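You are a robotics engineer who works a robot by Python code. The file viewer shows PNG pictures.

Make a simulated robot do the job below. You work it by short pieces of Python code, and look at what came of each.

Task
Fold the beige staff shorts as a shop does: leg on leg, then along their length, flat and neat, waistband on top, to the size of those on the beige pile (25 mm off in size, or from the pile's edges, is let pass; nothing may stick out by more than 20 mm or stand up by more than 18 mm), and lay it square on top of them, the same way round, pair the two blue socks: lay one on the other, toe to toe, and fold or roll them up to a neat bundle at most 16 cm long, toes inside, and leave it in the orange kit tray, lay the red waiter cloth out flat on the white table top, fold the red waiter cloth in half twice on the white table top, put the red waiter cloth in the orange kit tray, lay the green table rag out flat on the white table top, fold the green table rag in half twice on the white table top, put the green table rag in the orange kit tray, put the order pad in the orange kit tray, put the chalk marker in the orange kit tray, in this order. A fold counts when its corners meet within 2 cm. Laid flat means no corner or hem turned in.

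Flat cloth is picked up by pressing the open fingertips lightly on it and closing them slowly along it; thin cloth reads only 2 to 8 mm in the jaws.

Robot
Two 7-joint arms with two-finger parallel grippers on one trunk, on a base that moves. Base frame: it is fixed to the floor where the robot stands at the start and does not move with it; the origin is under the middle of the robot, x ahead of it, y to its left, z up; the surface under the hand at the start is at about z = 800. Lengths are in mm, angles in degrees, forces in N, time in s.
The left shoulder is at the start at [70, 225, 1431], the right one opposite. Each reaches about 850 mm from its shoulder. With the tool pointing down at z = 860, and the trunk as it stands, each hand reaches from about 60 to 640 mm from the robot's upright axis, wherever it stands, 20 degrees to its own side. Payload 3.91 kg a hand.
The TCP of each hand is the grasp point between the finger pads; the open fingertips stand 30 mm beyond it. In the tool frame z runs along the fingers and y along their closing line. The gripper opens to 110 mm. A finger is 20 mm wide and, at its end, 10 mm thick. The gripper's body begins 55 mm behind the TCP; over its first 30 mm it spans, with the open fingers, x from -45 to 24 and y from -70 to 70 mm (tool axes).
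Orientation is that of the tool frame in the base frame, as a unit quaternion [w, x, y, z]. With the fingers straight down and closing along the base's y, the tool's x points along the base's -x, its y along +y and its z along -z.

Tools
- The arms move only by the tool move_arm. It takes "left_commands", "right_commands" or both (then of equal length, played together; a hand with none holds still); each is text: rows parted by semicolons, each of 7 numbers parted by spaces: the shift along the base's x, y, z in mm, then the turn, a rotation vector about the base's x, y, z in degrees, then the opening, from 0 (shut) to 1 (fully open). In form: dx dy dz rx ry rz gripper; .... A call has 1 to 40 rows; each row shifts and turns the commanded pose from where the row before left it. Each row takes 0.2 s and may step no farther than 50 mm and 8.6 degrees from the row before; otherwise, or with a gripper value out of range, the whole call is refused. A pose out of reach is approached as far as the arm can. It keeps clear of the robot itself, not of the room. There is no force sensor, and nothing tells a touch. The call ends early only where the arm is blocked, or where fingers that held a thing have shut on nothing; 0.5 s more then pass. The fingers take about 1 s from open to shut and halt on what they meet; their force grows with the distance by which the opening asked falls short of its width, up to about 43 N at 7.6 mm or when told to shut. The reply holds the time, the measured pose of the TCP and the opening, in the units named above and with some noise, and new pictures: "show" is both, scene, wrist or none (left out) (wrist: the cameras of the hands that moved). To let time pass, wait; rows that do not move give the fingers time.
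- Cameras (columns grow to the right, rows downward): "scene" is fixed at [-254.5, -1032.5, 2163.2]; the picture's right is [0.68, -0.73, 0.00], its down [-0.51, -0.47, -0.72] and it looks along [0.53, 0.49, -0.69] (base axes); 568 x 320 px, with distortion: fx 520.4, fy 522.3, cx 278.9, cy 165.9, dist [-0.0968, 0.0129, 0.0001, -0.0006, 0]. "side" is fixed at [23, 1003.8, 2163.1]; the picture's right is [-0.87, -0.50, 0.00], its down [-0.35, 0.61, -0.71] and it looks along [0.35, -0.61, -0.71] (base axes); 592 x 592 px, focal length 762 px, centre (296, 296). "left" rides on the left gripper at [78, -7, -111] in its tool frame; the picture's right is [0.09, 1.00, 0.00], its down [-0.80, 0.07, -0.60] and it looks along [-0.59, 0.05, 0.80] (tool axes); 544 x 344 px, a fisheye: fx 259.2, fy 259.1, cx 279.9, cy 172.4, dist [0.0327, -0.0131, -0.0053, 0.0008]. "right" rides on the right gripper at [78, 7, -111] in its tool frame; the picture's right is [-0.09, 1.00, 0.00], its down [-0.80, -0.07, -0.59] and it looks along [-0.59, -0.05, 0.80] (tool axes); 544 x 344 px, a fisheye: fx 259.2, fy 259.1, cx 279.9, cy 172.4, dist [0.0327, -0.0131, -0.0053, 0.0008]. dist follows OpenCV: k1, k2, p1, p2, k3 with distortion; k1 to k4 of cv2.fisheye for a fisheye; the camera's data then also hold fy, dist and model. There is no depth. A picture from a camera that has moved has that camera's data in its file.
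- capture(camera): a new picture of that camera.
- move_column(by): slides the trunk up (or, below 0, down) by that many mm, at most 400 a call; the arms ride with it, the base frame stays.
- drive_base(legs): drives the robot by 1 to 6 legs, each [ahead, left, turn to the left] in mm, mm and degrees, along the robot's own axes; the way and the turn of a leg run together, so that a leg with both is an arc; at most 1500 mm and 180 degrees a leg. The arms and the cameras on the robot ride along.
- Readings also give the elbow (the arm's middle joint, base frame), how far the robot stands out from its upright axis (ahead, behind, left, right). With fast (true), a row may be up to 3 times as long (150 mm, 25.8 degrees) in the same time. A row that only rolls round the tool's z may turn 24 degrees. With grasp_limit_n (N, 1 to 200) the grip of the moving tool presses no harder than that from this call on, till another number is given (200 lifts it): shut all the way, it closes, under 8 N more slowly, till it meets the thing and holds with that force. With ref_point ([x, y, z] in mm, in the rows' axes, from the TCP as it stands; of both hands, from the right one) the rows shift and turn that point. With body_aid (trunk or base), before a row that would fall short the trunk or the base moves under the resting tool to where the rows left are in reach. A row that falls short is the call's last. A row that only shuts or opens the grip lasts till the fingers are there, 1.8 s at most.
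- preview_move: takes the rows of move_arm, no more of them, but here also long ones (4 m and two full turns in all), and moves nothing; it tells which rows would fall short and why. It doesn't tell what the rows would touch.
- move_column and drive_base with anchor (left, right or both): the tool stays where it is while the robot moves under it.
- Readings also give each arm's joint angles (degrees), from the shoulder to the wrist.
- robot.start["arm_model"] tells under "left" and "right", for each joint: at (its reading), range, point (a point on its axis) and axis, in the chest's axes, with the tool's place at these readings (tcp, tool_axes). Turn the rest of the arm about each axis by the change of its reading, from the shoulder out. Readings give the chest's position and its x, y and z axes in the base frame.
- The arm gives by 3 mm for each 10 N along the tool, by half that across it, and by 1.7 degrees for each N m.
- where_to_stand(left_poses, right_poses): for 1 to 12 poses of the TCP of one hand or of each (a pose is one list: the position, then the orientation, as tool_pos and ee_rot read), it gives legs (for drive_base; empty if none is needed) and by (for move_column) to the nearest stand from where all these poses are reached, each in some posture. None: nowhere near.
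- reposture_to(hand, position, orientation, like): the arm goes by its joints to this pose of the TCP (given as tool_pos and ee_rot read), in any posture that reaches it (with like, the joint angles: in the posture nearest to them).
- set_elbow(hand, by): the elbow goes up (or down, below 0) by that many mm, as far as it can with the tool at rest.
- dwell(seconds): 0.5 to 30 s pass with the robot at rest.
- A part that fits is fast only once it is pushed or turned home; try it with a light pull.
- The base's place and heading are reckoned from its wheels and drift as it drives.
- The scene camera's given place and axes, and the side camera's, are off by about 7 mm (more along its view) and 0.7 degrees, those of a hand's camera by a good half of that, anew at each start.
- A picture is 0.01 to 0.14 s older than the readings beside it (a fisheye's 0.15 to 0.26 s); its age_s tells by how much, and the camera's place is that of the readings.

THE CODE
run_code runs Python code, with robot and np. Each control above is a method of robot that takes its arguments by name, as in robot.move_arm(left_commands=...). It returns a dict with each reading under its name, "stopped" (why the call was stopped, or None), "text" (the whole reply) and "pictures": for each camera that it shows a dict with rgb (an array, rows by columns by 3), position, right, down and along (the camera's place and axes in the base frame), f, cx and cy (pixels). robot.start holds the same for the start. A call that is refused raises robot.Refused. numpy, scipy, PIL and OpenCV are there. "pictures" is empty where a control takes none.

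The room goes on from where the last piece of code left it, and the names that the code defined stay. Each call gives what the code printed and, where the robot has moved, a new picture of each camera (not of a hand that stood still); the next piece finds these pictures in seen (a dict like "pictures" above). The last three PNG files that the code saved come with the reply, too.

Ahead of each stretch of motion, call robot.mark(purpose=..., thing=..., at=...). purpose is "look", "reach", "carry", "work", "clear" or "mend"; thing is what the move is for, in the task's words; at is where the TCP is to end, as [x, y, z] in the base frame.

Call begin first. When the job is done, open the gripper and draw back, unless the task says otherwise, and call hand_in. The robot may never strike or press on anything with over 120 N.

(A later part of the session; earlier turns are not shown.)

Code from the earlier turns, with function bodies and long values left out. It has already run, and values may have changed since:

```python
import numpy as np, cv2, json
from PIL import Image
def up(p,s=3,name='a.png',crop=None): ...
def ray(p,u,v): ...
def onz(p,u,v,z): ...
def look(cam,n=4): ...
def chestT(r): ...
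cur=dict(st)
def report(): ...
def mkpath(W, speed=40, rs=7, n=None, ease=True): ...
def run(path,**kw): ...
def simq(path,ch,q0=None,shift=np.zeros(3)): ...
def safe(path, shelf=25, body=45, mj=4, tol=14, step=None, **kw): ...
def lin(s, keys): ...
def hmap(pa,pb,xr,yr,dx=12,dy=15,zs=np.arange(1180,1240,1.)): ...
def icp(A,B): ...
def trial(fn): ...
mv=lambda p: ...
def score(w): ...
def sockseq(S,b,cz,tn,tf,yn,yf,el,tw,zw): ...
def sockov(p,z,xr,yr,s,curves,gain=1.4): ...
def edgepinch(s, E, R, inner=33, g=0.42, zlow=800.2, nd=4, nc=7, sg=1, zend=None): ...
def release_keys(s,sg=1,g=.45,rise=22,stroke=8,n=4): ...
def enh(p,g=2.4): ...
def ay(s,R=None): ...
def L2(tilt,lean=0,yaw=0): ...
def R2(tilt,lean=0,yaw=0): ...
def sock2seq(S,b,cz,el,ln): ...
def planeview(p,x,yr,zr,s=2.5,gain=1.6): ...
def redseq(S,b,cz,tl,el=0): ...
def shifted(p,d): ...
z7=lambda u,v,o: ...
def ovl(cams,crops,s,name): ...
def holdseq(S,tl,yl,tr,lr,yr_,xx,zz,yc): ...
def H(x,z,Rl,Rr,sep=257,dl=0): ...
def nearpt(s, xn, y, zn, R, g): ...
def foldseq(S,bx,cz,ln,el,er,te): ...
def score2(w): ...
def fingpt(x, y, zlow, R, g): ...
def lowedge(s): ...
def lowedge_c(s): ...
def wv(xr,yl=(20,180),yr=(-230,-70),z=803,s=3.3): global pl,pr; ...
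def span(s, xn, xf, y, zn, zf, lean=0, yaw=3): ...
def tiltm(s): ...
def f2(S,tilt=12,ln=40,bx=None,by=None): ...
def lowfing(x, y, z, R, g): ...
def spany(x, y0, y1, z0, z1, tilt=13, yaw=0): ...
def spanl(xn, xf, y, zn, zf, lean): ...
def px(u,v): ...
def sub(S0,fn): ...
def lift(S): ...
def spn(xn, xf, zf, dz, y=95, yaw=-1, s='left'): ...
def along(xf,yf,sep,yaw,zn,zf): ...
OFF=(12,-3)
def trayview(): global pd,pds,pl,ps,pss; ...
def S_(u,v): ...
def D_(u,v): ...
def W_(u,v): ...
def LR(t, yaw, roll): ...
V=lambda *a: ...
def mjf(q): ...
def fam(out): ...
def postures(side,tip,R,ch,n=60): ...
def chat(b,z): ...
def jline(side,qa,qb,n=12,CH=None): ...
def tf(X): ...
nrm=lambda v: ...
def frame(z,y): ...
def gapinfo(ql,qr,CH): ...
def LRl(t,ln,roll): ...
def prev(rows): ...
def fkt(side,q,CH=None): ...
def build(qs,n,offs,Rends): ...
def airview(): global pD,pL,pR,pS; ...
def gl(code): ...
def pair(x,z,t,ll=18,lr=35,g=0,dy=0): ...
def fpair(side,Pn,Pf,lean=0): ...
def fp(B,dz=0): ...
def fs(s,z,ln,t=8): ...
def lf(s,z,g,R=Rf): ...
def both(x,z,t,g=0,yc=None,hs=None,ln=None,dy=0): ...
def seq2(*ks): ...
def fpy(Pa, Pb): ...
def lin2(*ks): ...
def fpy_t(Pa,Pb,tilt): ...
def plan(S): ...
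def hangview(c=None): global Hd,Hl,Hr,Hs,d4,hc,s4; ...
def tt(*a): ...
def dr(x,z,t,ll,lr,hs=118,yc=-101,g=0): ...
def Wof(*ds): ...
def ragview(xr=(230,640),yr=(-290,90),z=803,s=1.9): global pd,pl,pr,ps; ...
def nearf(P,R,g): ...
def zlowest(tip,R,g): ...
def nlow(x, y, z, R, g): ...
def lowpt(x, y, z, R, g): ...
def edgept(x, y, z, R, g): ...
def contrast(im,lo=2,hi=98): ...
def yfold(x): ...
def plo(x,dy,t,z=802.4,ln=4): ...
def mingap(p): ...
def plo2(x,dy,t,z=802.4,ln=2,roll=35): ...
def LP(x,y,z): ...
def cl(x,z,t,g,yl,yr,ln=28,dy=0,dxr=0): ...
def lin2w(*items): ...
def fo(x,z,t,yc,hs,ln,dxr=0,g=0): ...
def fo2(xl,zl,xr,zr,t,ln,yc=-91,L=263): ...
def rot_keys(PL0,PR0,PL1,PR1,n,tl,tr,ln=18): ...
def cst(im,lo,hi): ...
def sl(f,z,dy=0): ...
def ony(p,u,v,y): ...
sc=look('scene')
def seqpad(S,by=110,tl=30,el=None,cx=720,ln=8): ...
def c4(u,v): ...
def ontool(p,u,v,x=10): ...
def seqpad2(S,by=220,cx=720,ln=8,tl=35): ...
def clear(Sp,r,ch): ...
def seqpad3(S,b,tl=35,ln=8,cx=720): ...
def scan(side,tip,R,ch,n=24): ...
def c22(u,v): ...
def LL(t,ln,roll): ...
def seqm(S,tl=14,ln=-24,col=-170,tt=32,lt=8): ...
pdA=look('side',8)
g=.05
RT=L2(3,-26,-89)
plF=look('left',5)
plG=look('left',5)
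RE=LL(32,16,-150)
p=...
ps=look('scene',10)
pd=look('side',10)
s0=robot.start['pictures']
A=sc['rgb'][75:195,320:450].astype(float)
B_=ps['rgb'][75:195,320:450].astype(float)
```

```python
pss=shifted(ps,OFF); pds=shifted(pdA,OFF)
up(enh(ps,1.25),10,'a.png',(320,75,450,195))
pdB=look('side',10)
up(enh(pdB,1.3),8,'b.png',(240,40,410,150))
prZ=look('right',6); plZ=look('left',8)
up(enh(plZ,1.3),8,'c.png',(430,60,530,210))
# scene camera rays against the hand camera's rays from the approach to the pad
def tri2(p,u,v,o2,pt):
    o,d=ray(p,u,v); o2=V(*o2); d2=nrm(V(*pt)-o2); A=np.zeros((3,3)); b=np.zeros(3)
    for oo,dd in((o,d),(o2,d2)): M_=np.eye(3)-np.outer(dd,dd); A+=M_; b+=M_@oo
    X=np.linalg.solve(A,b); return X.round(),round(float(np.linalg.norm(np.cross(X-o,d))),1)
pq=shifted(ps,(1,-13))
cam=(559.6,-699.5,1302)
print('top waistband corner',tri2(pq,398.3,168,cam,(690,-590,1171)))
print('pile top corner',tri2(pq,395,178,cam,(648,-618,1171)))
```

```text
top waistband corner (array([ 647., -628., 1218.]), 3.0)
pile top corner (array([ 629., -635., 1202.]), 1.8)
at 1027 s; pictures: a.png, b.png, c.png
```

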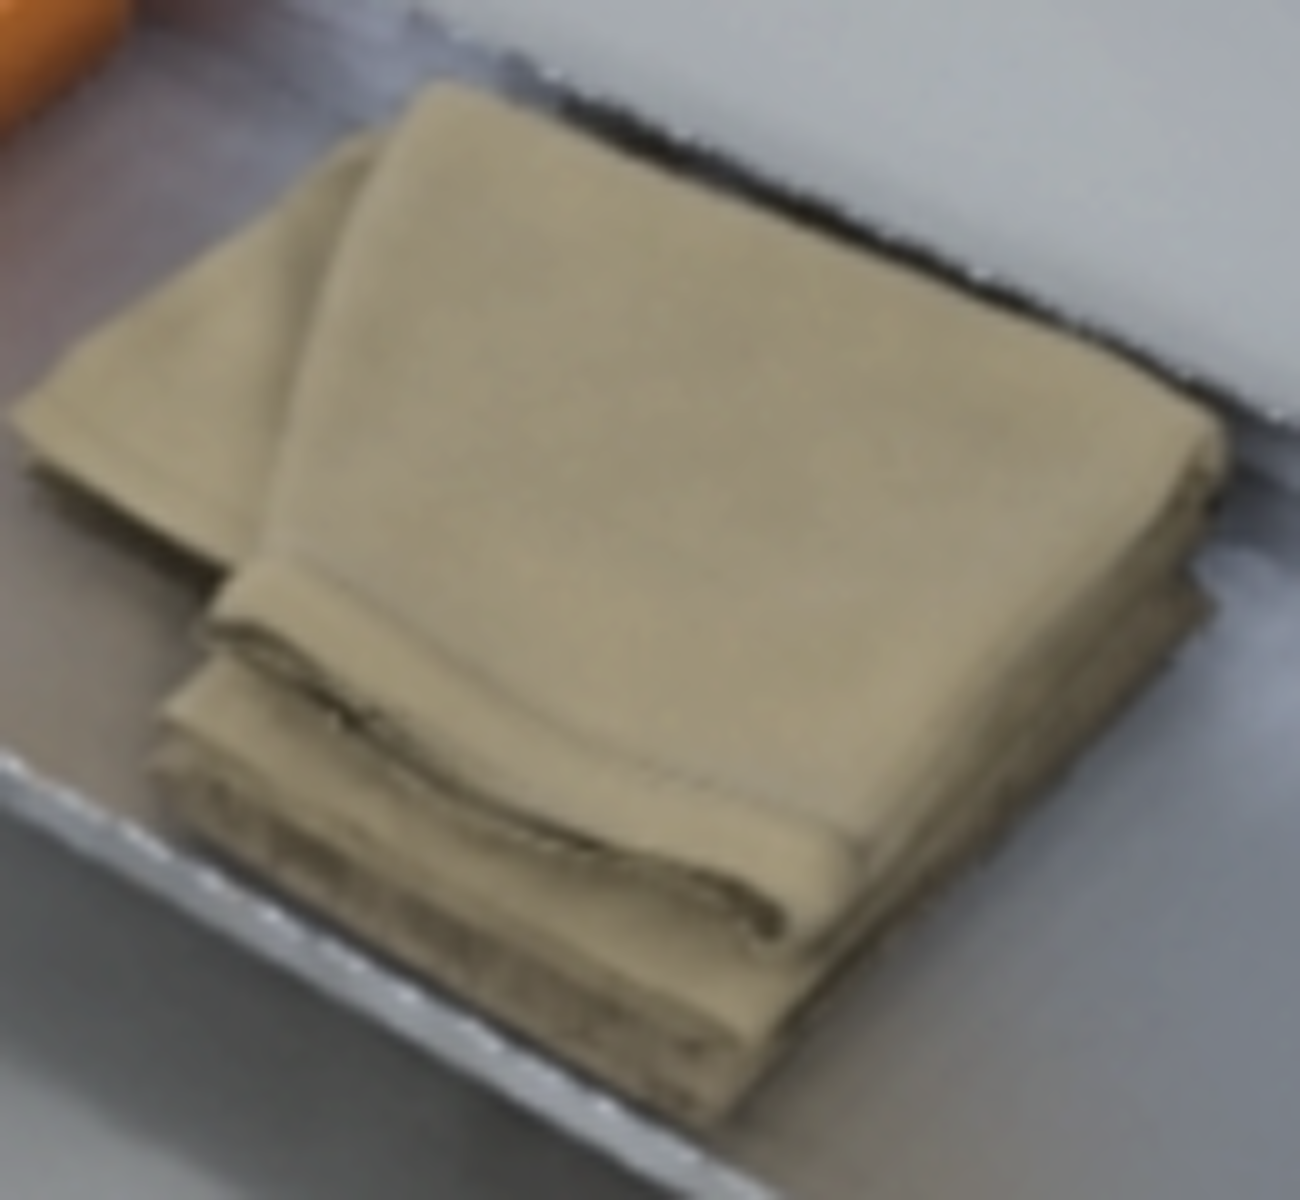

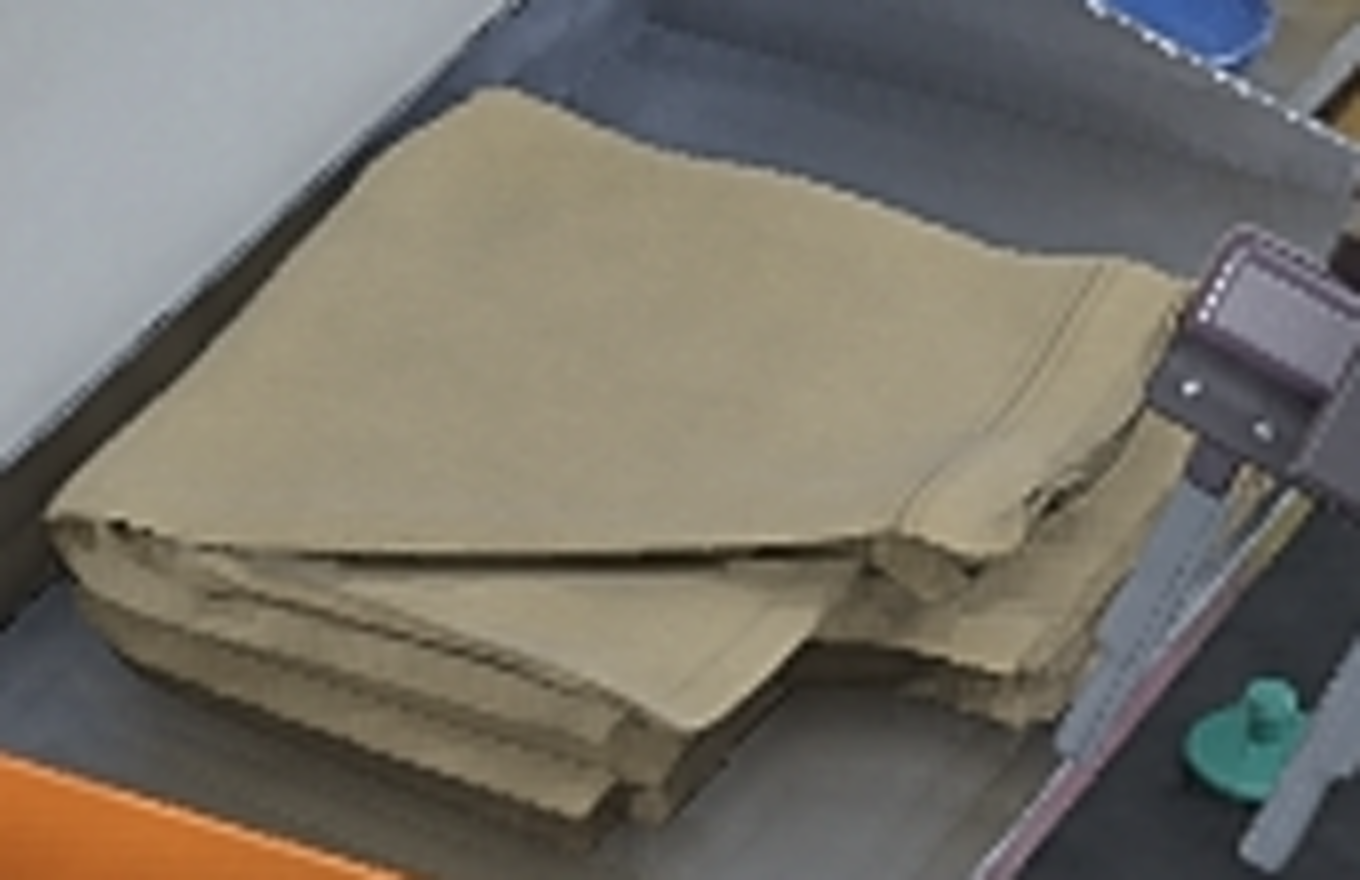

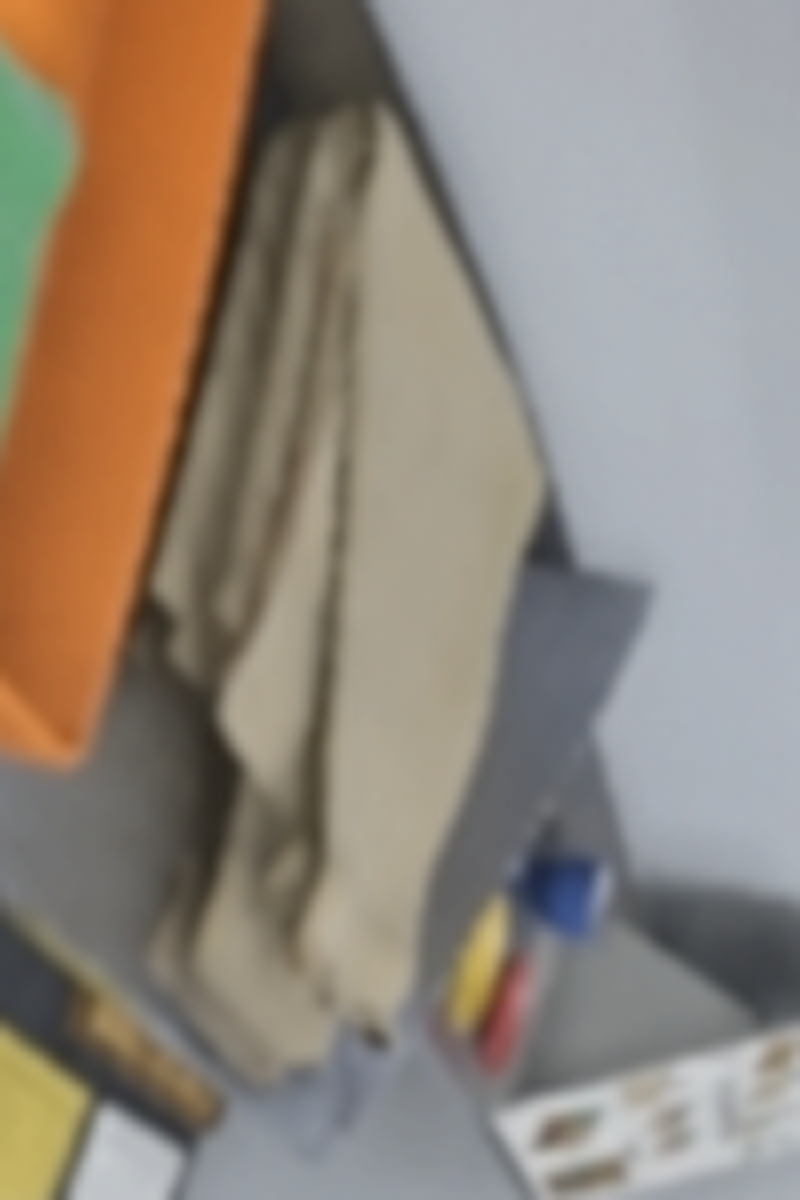

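Request:
hand_in()

```text
Handed in.
```

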